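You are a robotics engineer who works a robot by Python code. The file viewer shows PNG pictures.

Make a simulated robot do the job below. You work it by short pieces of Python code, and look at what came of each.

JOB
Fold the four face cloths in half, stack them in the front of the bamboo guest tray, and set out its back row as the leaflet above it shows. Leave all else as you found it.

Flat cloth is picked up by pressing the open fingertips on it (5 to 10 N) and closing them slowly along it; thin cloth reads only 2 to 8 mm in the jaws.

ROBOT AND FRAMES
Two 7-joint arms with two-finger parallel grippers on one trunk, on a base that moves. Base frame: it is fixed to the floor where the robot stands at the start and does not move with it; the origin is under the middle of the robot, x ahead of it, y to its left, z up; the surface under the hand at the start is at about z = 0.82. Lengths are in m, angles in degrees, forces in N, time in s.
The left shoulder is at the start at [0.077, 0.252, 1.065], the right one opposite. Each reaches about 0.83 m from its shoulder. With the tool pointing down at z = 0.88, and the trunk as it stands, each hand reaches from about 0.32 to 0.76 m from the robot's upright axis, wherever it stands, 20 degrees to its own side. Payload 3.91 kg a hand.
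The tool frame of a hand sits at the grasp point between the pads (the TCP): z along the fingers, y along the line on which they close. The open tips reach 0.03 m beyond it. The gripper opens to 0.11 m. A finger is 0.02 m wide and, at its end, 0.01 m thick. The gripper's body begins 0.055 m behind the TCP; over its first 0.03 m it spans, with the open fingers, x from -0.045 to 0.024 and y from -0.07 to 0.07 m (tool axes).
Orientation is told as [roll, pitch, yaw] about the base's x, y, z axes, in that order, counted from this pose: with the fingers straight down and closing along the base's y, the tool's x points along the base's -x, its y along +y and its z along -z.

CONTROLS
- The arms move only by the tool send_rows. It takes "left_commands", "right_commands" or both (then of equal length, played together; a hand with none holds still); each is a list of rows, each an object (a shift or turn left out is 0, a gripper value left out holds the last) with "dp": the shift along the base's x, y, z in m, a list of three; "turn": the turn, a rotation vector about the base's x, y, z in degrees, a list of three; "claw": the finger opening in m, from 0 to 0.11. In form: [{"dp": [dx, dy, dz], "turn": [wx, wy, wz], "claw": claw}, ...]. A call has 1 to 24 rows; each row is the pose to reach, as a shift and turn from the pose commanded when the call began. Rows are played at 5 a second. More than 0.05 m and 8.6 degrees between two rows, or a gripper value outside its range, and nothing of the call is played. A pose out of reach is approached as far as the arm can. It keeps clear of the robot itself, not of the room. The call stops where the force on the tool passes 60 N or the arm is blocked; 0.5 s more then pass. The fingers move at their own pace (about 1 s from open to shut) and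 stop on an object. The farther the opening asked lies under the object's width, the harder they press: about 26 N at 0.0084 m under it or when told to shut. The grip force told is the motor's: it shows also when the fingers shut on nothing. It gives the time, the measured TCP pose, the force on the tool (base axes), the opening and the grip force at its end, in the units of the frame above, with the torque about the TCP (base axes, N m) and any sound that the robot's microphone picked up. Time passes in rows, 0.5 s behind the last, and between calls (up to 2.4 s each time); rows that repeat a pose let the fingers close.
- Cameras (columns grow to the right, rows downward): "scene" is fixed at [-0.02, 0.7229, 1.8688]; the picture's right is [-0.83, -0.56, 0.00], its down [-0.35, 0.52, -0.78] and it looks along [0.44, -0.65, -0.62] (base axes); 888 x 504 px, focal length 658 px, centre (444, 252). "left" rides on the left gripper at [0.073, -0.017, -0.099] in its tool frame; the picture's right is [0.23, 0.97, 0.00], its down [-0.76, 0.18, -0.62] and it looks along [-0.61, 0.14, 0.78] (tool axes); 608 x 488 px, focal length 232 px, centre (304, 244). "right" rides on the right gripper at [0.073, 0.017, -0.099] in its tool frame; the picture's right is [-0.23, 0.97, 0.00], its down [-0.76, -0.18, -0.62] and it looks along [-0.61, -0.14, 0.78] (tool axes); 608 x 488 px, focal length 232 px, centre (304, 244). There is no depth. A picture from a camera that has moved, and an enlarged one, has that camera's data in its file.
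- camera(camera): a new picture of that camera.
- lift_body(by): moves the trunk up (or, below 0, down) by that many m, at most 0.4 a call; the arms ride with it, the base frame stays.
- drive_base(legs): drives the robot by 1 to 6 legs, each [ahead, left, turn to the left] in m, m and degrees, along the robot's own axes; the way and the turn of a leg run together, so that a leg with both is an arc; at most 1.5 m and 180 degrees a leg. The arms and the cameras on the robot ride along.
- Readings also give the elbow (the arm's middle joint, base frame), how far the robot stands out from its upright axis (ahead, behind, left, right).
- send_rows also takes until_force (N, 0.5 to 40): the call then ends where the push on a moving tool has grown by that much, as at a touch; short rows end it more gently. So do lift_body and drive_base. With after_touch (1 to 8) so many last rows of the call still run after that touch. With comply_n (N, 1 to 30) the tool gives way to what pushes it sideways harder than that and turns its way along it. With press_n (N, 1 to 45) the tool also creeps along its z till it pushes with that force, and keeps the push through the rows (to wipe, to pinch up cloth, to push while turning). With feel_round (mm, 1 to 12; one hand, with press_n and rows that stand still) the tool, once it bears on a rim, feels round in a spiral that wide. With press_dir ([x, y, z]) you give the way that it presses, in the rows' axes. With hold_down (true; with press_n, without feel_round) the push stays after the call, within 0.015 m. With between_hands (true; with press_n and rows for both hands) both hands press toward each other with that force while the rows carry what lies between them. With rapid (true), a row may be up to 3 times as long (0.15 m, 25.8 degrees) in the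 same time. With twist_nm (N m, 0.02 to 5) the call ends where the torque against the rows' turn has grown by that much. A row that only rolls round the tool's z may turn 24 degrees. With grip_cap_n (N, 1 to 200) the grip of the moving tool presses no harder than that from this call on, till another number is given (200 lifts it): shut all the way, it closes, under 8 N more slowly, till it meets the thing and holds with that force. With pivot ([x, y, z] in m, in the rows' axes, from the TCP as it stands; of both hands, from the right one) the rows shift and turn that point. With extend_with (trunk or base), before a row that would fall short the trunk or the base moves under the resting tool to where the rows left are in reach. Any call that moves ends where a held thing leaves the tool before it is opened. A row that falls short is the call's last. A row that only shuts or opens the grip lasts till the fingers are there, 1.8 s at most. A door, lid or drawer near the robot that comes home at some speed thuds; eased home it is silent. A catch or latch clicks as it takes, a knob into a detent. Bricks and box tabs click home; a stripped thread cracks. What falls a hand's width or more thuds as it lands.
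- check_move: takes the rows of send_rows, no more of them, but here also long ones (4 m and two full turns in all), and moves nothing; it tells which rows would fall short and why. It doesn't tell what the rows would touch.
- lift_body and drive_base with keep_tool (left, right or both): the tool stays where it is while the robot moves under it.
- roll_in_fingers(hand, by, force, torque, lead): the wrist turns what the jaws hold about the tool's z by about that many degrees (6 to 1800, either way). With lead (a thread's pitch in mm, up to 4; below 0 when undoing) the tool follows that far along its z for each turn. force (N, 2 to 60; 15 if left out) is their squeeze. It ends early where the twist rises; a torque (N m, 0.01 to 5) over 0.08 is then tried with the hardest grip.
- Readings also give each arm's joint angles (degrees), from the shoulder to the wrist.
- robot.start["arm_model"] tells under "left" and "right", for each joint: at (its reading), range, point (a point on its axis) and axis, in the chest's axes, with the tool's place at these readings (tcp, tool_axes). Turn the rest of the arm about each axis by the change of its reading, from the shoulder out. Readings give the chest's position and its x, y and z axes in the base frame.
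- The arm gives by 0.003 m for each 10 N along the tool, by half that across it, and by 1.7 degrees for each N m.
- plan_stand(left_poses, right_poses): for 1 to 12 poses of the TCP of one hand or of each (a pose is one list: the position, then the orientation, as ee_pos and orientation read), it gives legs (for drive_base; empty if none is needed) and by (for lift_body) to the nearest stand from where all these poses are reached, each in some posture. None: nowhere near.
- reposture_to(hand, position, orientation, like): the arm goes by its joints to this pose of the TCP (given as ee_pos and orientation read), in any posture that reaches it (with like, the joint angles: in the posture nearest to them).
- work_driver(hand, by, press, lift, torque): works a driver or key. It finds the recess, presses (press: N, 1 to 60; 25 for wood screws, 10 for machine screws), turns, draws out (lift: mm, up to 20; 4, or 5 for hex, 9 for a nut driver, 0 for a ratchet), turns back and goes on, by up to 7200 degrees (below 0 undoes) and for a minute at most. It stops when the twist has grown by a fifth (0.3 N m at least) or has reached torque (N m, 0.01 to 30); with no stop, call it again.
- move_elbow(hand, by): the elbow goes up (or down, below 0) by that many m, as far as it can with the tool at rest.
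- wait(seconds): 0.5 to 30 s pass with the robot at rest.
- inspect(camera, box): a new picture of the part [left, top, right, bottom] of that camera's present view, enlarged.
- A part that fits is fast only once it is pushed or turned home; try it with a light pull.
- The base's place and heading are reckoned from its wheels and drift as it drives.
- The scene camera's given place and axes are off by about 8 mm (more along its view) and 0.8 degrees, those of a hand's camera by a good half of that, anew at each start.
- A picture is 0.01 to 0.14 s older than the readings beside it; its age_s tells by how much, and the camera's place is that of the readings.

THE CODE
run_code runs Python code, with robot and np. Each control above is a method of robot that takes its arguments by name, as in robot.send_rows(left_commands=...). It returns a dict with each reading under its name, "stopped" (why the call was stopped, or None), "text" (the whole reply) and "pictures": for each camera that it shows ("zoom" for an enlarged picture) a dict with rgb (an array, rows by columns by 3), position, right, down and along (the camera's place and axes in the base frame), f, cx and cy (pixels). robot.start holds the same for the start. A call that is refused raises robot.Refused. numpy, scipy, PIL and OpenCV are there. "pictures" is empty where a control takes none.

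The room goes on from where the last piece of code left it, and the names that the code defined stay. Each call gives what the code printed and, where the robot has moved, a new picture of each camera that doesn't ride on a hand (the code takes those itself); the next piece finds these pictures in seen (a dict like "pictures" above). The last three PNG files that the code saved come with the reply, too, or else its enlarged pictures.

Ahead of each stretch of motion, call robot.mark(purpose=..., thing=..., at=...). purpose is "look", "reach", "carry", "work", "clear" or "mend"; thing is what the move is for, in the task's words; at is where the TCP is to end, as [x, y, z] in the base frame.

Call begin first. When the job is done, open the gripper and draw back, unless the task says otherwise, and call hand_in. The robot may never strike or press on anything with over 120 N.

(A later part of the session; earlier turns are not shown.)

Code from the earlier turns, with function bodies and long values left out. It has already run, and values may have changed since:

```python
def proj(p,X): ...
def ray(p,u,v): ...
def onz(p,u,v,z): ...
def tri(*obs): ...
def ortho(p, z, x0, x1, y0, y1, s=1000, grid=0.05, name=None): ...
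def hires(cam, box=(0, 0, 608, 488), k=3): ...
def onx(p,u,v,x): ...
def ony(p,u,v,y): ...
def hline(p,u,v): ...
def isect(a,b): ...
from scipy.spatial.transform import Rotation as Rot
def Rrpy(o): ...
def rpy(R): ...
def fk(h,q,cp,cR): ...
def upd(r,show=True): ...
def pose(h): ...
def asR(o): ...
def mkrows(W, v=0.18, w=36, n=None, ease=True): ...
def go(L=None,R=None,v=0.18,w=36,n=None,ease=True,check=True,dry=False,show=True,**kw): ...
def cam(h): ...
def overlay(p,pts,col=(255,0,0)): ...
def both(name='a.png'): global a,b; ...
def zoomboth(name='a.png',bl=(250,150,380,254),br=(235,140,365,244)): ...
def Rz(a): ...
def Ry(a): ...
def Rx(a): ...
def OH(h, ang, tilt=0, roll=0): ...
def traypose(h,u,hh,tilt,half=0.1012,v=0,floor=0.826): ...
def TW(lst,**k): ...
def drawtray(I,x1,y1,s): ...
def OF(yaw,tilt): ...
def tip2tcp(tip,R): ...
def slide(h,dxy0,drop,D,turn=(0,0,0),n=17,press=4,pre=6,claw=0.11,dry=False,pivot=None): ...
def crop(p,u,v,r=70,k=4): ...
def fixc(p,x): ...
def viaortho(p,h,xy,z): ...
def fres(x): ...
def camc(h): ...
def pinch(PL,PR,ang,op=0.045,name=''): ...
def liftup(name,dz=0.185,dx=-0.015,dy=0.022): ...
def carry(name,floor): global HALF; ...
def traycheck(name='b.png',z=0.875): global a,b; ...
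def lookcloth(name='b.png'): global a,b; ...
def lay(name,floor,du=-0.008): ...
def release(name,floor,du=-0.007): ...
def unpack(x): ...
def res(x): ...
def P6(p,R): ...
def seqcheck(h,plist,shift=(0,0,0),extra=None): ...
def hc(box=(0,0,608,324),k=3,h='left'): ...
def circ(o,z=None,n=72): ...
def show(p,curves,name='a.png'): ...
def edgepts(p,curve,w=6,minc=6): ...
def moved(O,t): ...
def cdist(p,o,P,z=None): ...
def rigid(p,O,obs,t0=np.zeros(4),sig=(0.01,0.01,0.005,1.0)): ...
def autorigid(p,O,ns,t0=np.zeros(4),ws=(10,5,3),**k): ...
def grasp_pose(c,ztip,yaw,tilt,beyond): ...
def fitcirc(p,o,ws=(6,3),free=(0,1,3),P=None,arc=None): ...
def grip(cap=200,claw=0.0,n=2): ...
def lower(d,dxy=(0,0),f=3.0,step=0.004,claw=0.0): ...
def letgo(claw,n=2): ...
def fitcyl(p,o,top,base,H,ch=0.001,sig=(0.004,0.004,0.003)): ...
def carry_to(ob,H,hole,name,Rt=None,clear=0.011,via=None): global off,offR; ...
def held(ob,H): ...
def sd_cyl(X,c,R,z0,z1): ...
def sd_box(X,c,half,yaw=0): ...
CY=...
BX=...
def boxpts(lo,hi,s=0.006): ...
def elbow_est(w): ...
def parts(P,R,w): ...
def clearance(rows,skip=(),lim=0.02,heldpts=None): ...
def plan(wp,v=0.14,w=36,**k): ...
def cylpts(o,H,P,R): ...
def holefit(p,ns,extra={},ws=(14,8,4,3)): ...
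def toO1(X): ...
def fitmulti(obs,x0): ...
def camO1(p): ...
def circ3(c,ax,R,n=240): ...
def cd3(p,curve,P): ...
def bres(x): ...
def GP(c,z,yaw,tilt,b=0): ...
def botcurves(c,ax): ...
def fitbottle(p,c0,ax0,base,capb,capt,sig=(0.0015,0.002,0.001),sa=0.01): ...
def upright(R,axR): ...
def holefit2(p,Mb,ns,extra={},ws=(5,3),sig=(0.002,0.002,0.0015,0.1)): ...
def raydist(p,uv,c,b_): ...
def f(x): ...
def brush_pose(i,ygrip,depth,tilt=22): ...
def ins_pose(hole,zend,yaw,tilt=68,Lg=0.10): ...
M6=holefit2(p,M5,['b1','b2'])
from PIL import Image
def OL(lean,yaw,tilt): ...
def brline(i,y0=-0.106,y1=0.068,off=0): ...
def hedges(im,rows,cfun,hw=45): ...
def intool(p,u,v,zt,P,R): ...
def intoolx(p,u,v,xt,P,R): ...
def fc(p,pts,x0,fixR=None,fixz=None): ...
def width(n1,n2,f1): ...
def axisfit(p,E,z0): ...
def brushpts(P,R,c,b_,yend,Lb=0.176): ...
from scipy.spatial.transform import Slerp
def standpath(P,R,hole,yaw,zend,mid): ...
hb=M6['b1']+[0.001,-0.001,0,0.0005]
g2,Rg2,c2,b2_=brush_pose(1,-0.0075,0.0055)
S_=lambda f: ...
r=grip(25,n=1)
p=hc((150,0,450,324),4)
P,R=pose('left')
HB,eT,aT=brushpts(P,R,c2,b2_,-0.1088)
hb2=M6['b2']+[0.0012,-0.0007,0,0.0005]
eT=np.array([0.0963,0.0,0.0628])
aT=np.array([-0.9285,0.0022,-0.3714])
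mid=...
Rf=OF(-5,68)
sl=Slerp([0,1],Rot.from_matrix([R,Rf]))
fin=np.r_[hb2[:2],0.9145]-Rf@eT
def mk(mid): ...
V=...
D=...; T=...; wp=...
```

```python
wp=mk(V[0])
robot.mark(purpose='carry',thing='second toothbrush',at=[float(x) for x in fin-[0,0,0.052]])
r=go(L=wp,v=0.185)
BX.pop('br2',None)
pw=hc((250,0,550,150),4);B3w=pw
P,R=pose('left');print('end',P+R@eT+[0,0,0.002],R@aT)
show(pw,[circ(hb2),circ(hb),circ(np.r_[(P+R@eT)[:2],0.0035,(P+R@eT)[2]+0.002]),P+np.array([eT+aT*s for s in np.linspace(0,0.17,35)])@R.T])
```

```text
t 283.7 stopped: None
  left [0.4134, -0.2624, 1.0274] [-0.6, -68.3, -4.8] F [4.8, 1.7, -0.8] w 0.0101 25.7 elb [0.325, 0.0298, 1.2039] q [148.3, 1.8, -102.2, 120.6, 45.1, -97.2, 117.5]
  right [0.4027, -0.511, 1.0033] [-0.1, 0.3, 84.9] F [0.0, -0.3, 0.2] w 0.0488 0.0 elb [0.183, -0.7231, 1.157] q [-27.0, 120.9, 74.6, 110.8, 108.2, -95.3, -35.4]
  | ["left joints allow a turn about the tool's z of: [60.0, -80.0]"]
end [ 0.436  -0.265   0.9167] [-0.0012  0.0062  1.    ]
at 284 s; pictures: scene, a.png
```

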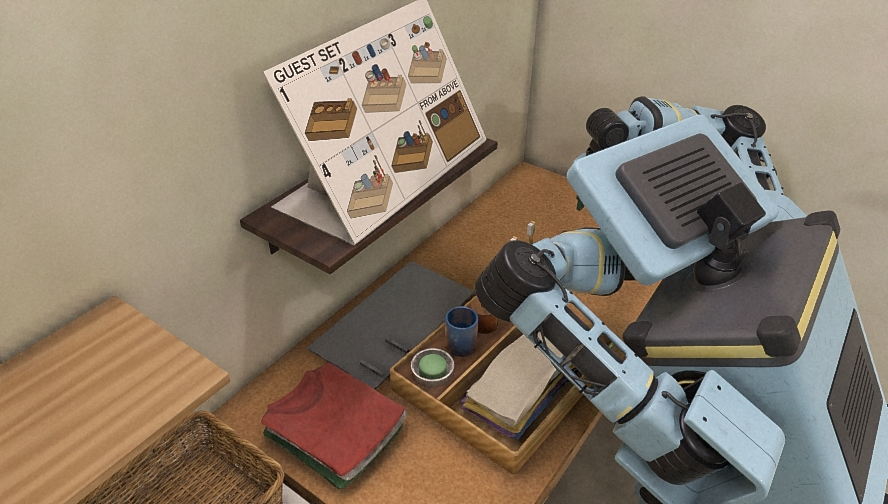

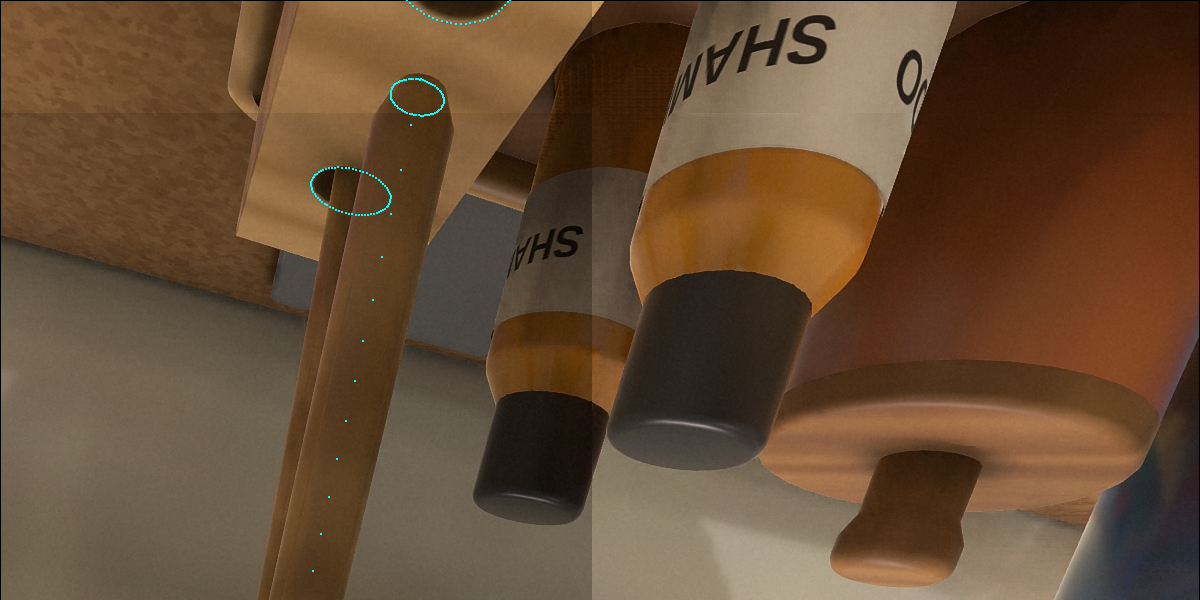

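```python
r=lower(0.057,dxy=(-0.0005,0.0007),f=2.5,step=0.005)
P,R=pose('left');print('end',P+R@eT+[0,0,0.002])
pw=hc((200,0,500,300),3)
show(pw,[circ(hb2),P+np.array([eT+aT*s for s in np.linspace(0,0.17,35)])@R.T])
```

```text
t 286.9 stopped: stopped in row 12 (left hand): the force on the tool changed by as much as was asked; the commanded pose now lies on the row's line, as far along as the tool got
  left [0.4123, -0.2612, 0.9749] [-0.6, -68.2, -4.8] F [4.5, 2.1, -0.7] w 0.0101 26.3 elb [0.3369, 0.018, 1.173] q [143.2, -0.5, -107.8, 121.1, 39.2, -98.4, 122.2]
  right [0.4025, -0.5109, 1.0034] [-0.1, 0.3, 84.9] F [0.2, -0.2, 0.2] w 0.0488 0.1 elb [0.1829, -0.723, 1.1562] q [-26.9, 120.9, 74.6, 110.8, 108.3, -95.4, -35.4]
  | ["left joints allow a turn about the tool's z of: [80.0, -140.0]", "stopped in row 12 (left hand): the force on the tool changed by as much as was asked; the commanded pose now lies on the row's line, as far along as the tool got"]
went down 0.0525 torque [-0.13, 0.08, -0.29]
end [ 0.4347 -0.2637  0.8642]
at 287 s; pictures: scene, a.png
```

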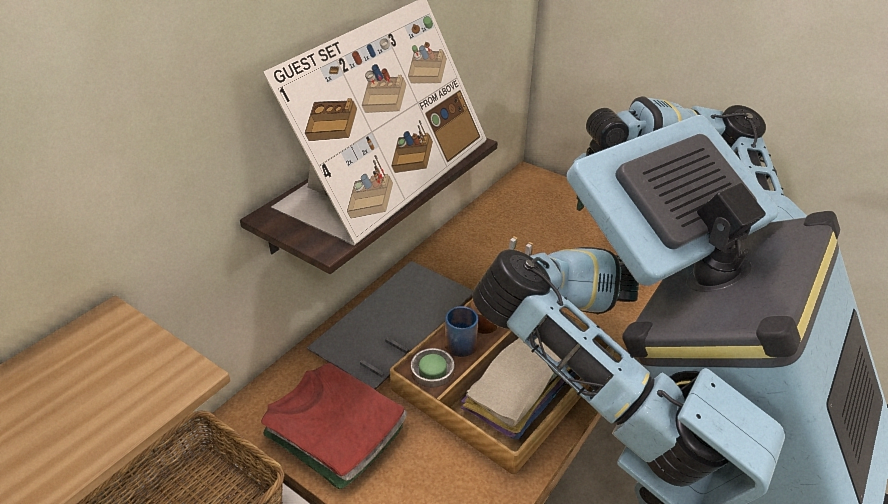

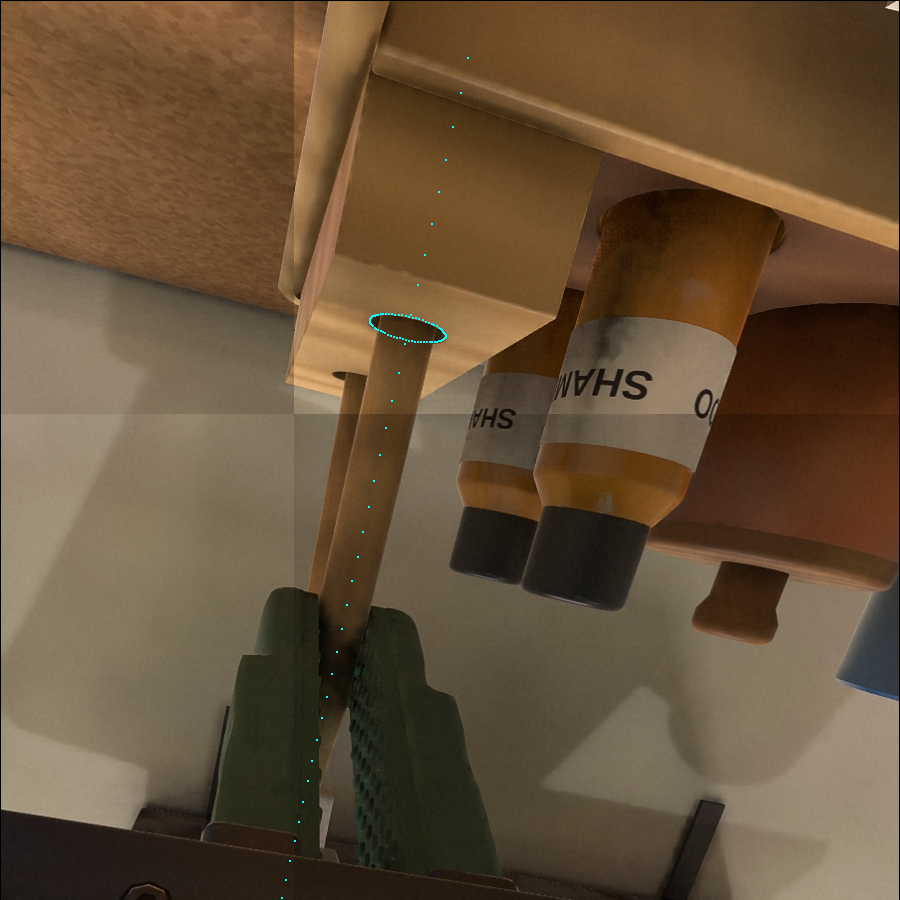

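```python
robot.mark(purpose='clear',thing='second toothbrush',at=[0.39,-0.07,1.07])
letgo(0.032,1)
P,R=pose('left')
CY['tb2']=((0.427,-0.2635),0.021,0.905,1.042)
wp=[(P-0.052*R[:,2],R,0.032),(np.array([0.362,-0.19,1.02]),OF(-4,56),0.036),(np.array([0.39,-0.07,1.07]),OF(0,25),0.05)]
rows=go(L=wp,v=0.16,dry=True);clearance(rows['left_commands'],lim=0.03)
D=np.array([x['dp'] for x in rows['left_commands']]);T=Rot.from_rotvec([x['turn'] for x in rows['left_commands']],degrees=True)
for i in range(7):
    pp=parts(P+D[i],T[i].as_matrix()@R,0.034);print(i,(P+D[i]).round(3),min((sd_cyl(X,*CY['tb2']).min()-rad) for X,rad in pp.values()).round(4))
z=robot.inspect(camera='scene',box=[450,195,598,279])
Image.fromarray(z['pictures']['zoom']['rgb']).save('c.png')
pw=hc((200,0,500,300),3);show(pw,[])
```

```text
CHECK 11 left hand would fall short: row 5, 6, 7, 8, 9, 10 (row 5: the arm would meet the robot's body; short by 0.032 m and 6.0 degrees; another posture of the arm reaches the last pose; with extend_with the robot looks for a place from which the rows are in reach)
close: [(('fing', 'tb2'), -0.0054, 1), (('fing', 'bot2'), 0.0115, 1), (('fing', 'tb1'), 0.0233, 1)]
0 [ 0.398 -0.261  0.979] -0.0042
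1 [ 0.373 -0.259  0.987] 0.0068
2 [ 0.364 -0.253  0.998] 0.0138
3 [ 0.362 -0.228  1.008] 0.015
4 [ 0.362 -0.196  1.018] 0.0314
5 [ 0.363 -0.171  1.028] 0.0521
6 [ 0.366 -0.146  1.038] 0.0727
at 288 s; pictures: scene, c.png, a.png
```

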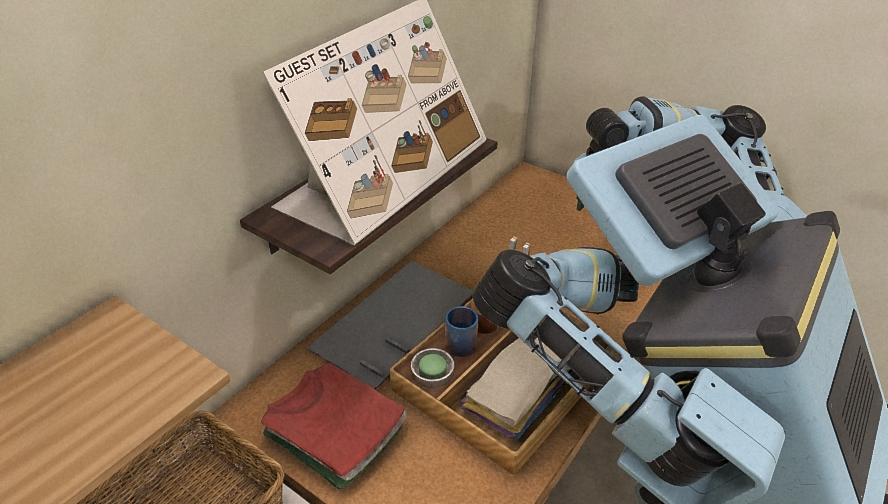

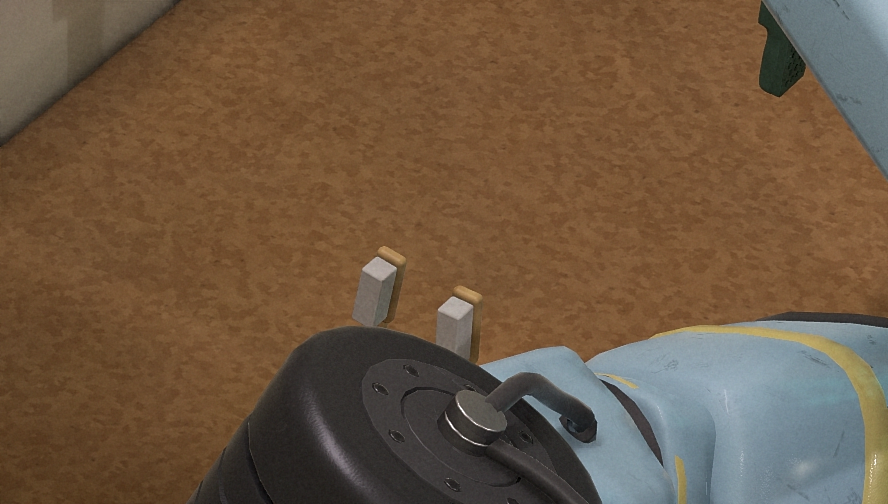

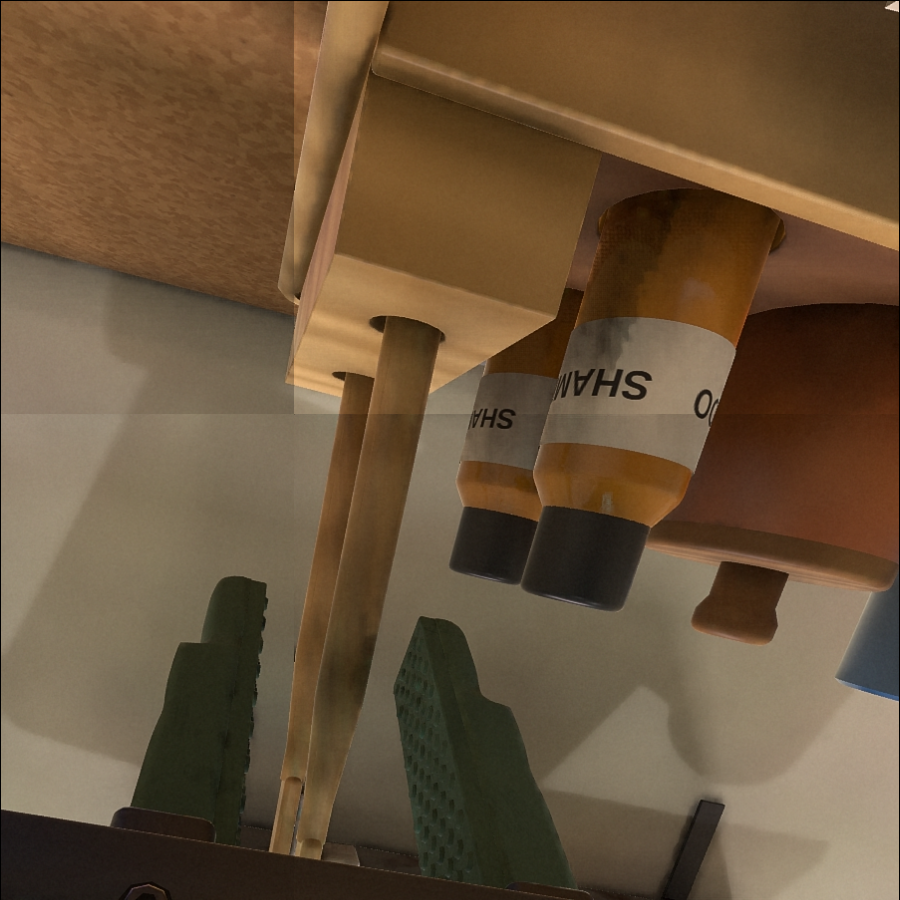

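```python
CY['tb2']=((0.435,-0.261),0.02,0.905,1.042)
cands=[[(P-0.042*R[:,2],R,0.032),(np.array([0.378,-0.2,1.012]),OF(-10,58),0.036),(np.array([0.43,-0.05,1.06]),OF(-5,25),0.05)],
       [(P-0.042*R[:,2],R,0.032),(np.array([0.378,-0.205,1.012]),OF(-14,56),0.036),(np.array([0.42,-0.13,1.04]),OF(-14,40),0.042),(np.array([0.44,-0.03,1.06]),OF(-5,20),0.05)]]
for wp in cands:
    rows=go(L=wp,v=0.16,dry=True);clearance(rows['left_commands'],lim=0.03)
    D=np.array([x['dp'] for x in rows['left_commands']]);T=Rot.from_rotvec([x['turn'] for x in rows['left_commands']],degrees=True)
    print([min((sd_cyl(X,*CY['tb2']).min()-rad) for X,rad in parts(P+D[i],T[i].as_matrix()@R,0.034).values()).round(4) for i in range(7)])
```

```text
CHECK 11 every row is in reach
close: [(('fing', 'tb2'), -0.0068, 1), (('fing', 'bot2'), 0.0116, 1), (('fing', 'tb1'), 0.0236, 1)]
[np.float64(-0.005), np.float64(0.0113), np.float64(0.0118), np.float64(0.0161), np.float64(0.0331), np.float64(0.0548), np.float64(0.0767)]
CHECK 13 every row is in reach
close: [(('fing', 'tb2'), -0.0068, 1), (('fing', 'bot2'), 0.0114, 1), (('fing', 'tb1'), 0.023, 1)]
[np.float64(-0.0054), np.float64(0.01), np.float64(0.0134), np.float64(0.0138), np.float64(0.0216), np.float64(0.0322), np.float64(0.0477)]
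at 288 s; pictures: scene
```

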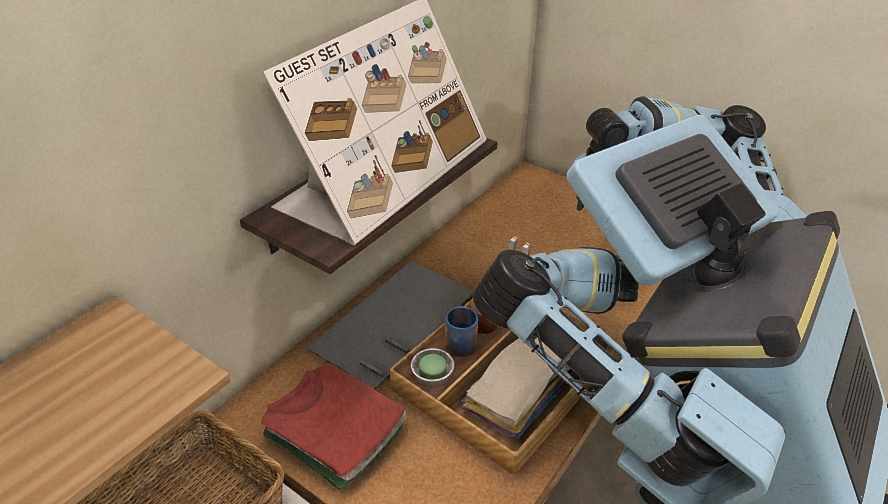

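```python
wp=[(P-0.043*R[:,2],R,0.032),(np.array([0.378,-0.2,1.012]),OF(-10,58),0.036),(np.array([0.42,-0.08,1.06]),OF(-8,32),0.05),(np.array([0.41,0.02,1.11]),OF(-8,15),0.06)]
c=robot.check_move(**go(L=wp,v=0.17,dry=True))
plan(wp,v=0.17,lim=0.03)
if 'every row is in reach' in c['text']:
    robot.mark(purpose='clear',thing='guest tray',at=[0.41,0.02,1.11])
    r=go(L=wp,v=0.17)
    p=hc((0,0,608,400),3);FIN=p;show(p,[])
    z=robot.inspect(camera='scene',box=[365,215,665,485])
    Image.fromarray(z['pictures']['zoom']['rgb']).save('c.png')
```

```text
CHECK 13 every row is in reach
CHECK 13 every row is in reach
close: [(('fing', 'tb2'), -0.0069, 1), (('fing', 'bot2'), 0.0119, 1), (('fing', 'tb1'), 0.0242, 1)]
t 290.6 stopped: None
  left [0.4102, 0.0197, 1.1106] [0.3, -15.2, -8.2] F [0.4, -0.1, -0.5] w 0.0599 0.0 elb [0.2291, 0.285, 1.19] q [154.1, 49.6, -86.9, 111.5, 106.9, -99.2, 56.8]
  right [0.4025, -0.5112, 1.0033] [-0.1, 0.3, 84.9] F [0.2, -0.3, 0.0] w 0.0488 0.0 elb [0.183, -0.724, 1.156] q [-26.9, 120.9, 74.6, 110.8, 108.3, -95.4, -35.4]
  | ["left joints allow a turn about the tool's z of: [230.0, -120.0]"]
at 291 s; pictures: scene, a.png, c.png
```

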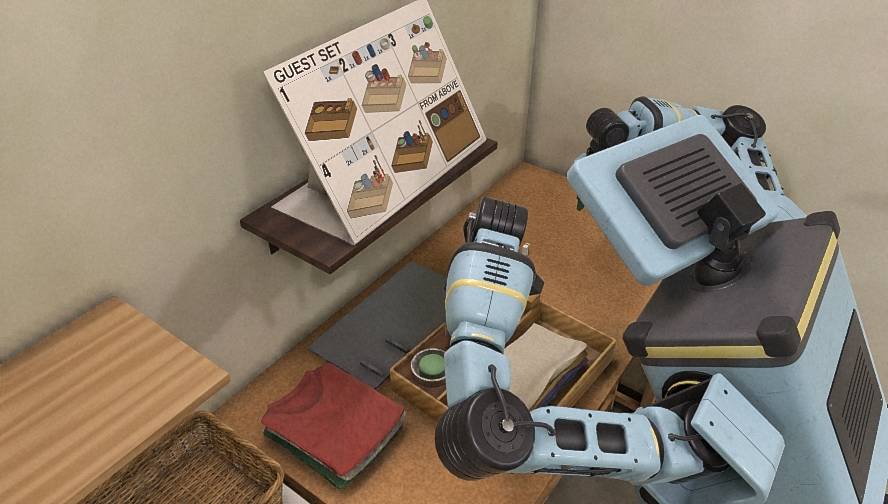

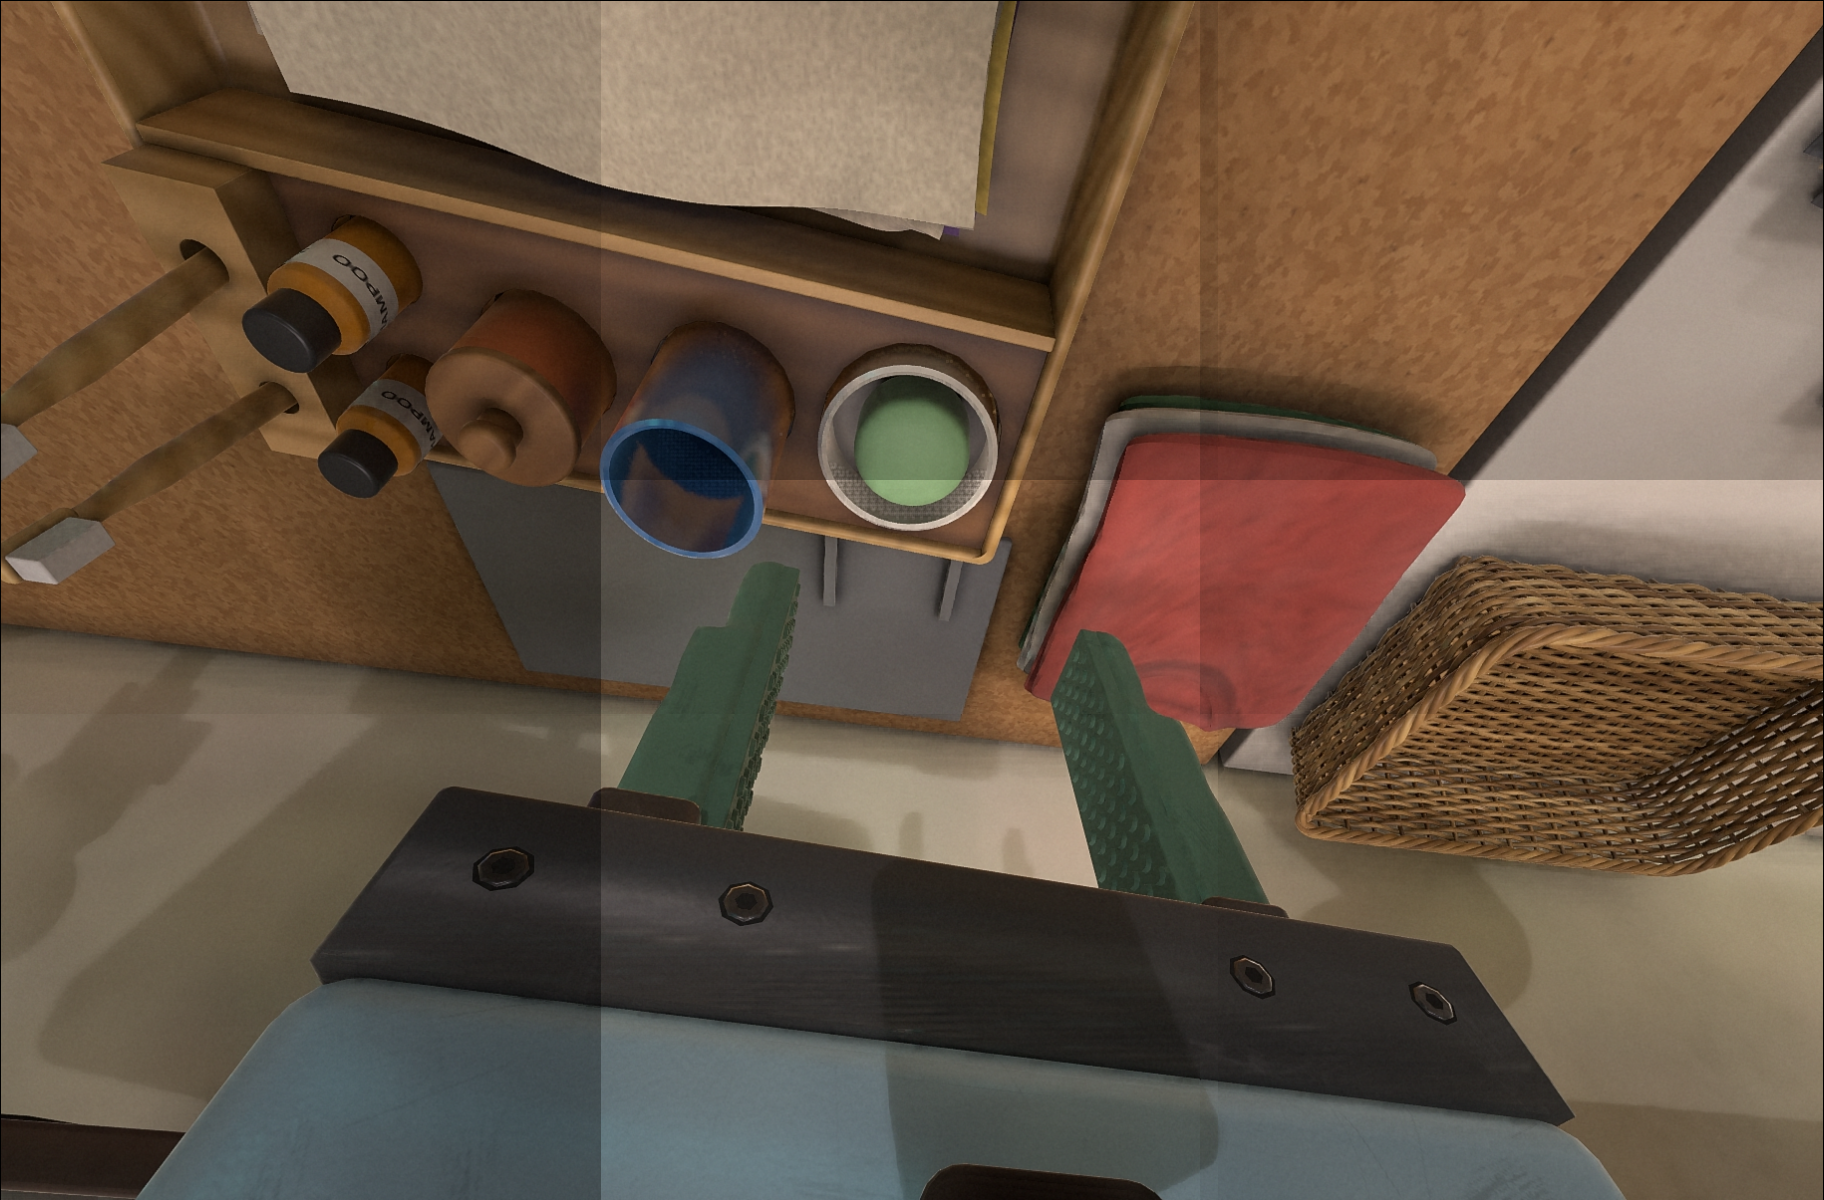

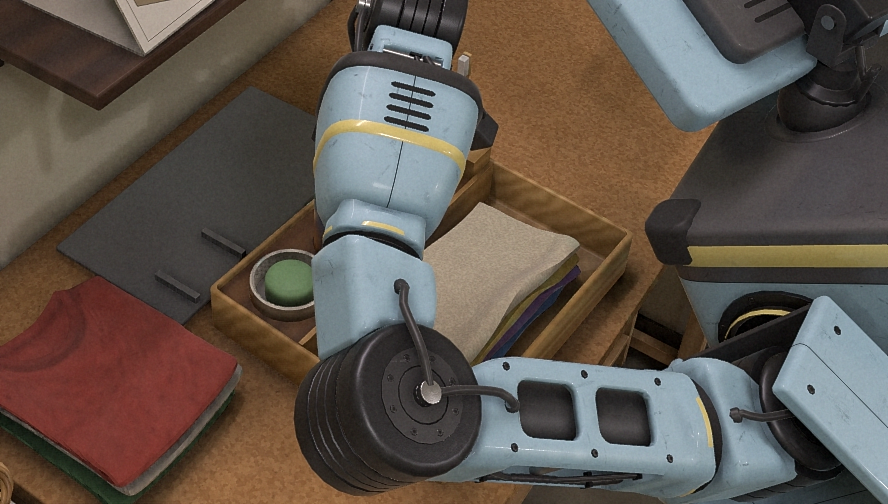

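```python
q=robot.camera(camera='right')['pictures']['right']
Image.fromarray(q['rgb']).rotate(180).resize((1216,976),Image.LANCZOS).save('a.png')
s0=robot.start['pictures']['scene']['rgb'];s1=robot.camera(camera='scene')['pictures']['scene']['rgb']
Image.fromarray(np.vstack([s0,s1])).save('b.png')
z=robot.inspect(camera='scene',box=[385,85,495,175])
Image.fromarray(z['pictures']['zoom']['rgb']).save('c.png')
```

```text
at 291 s; pictures: a.png, b.png, c.png
```

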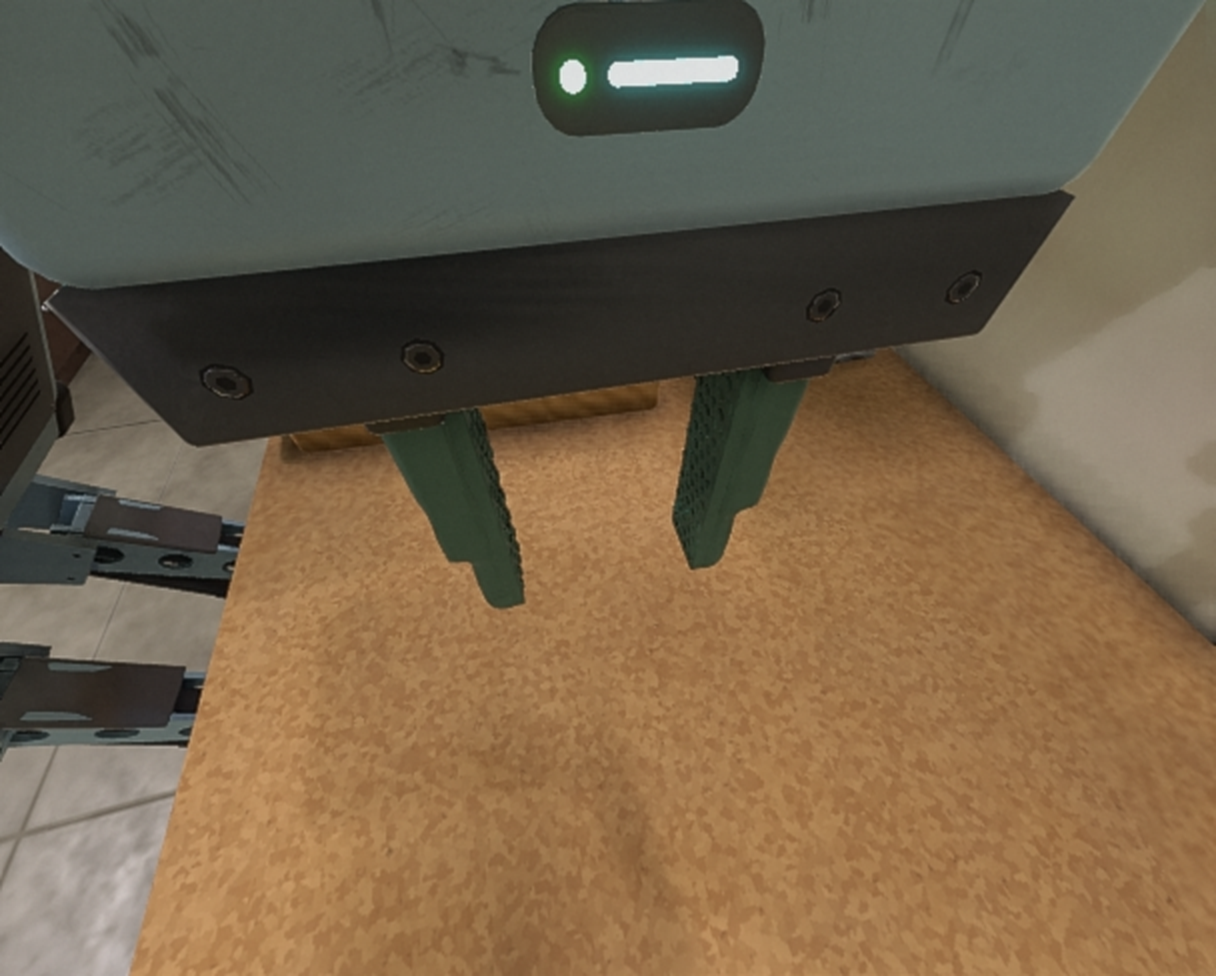

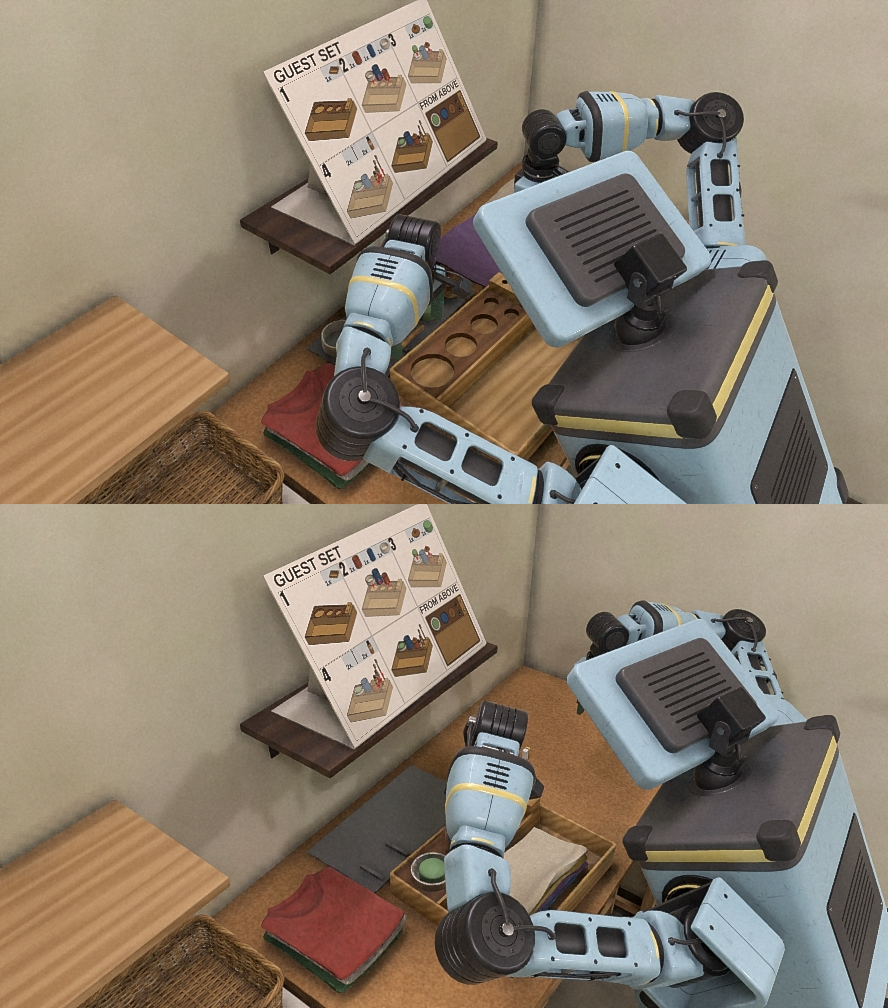

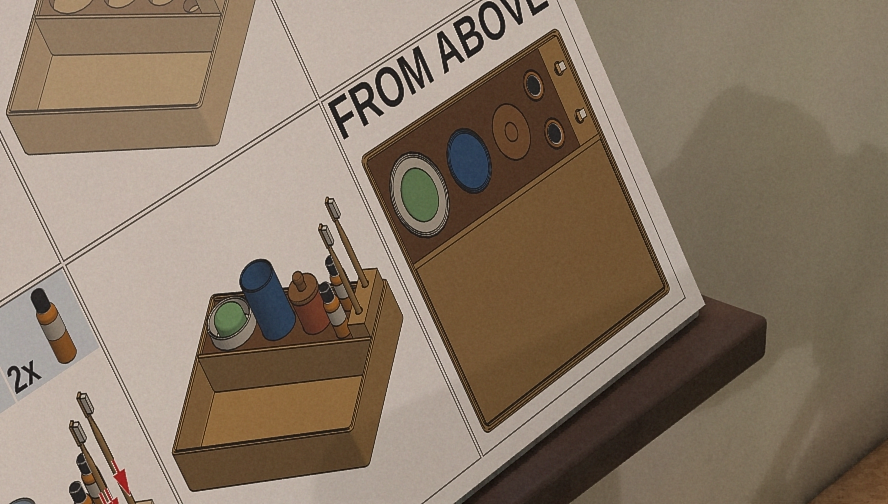

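Request:
hand_in()

```text
Handed in.
```

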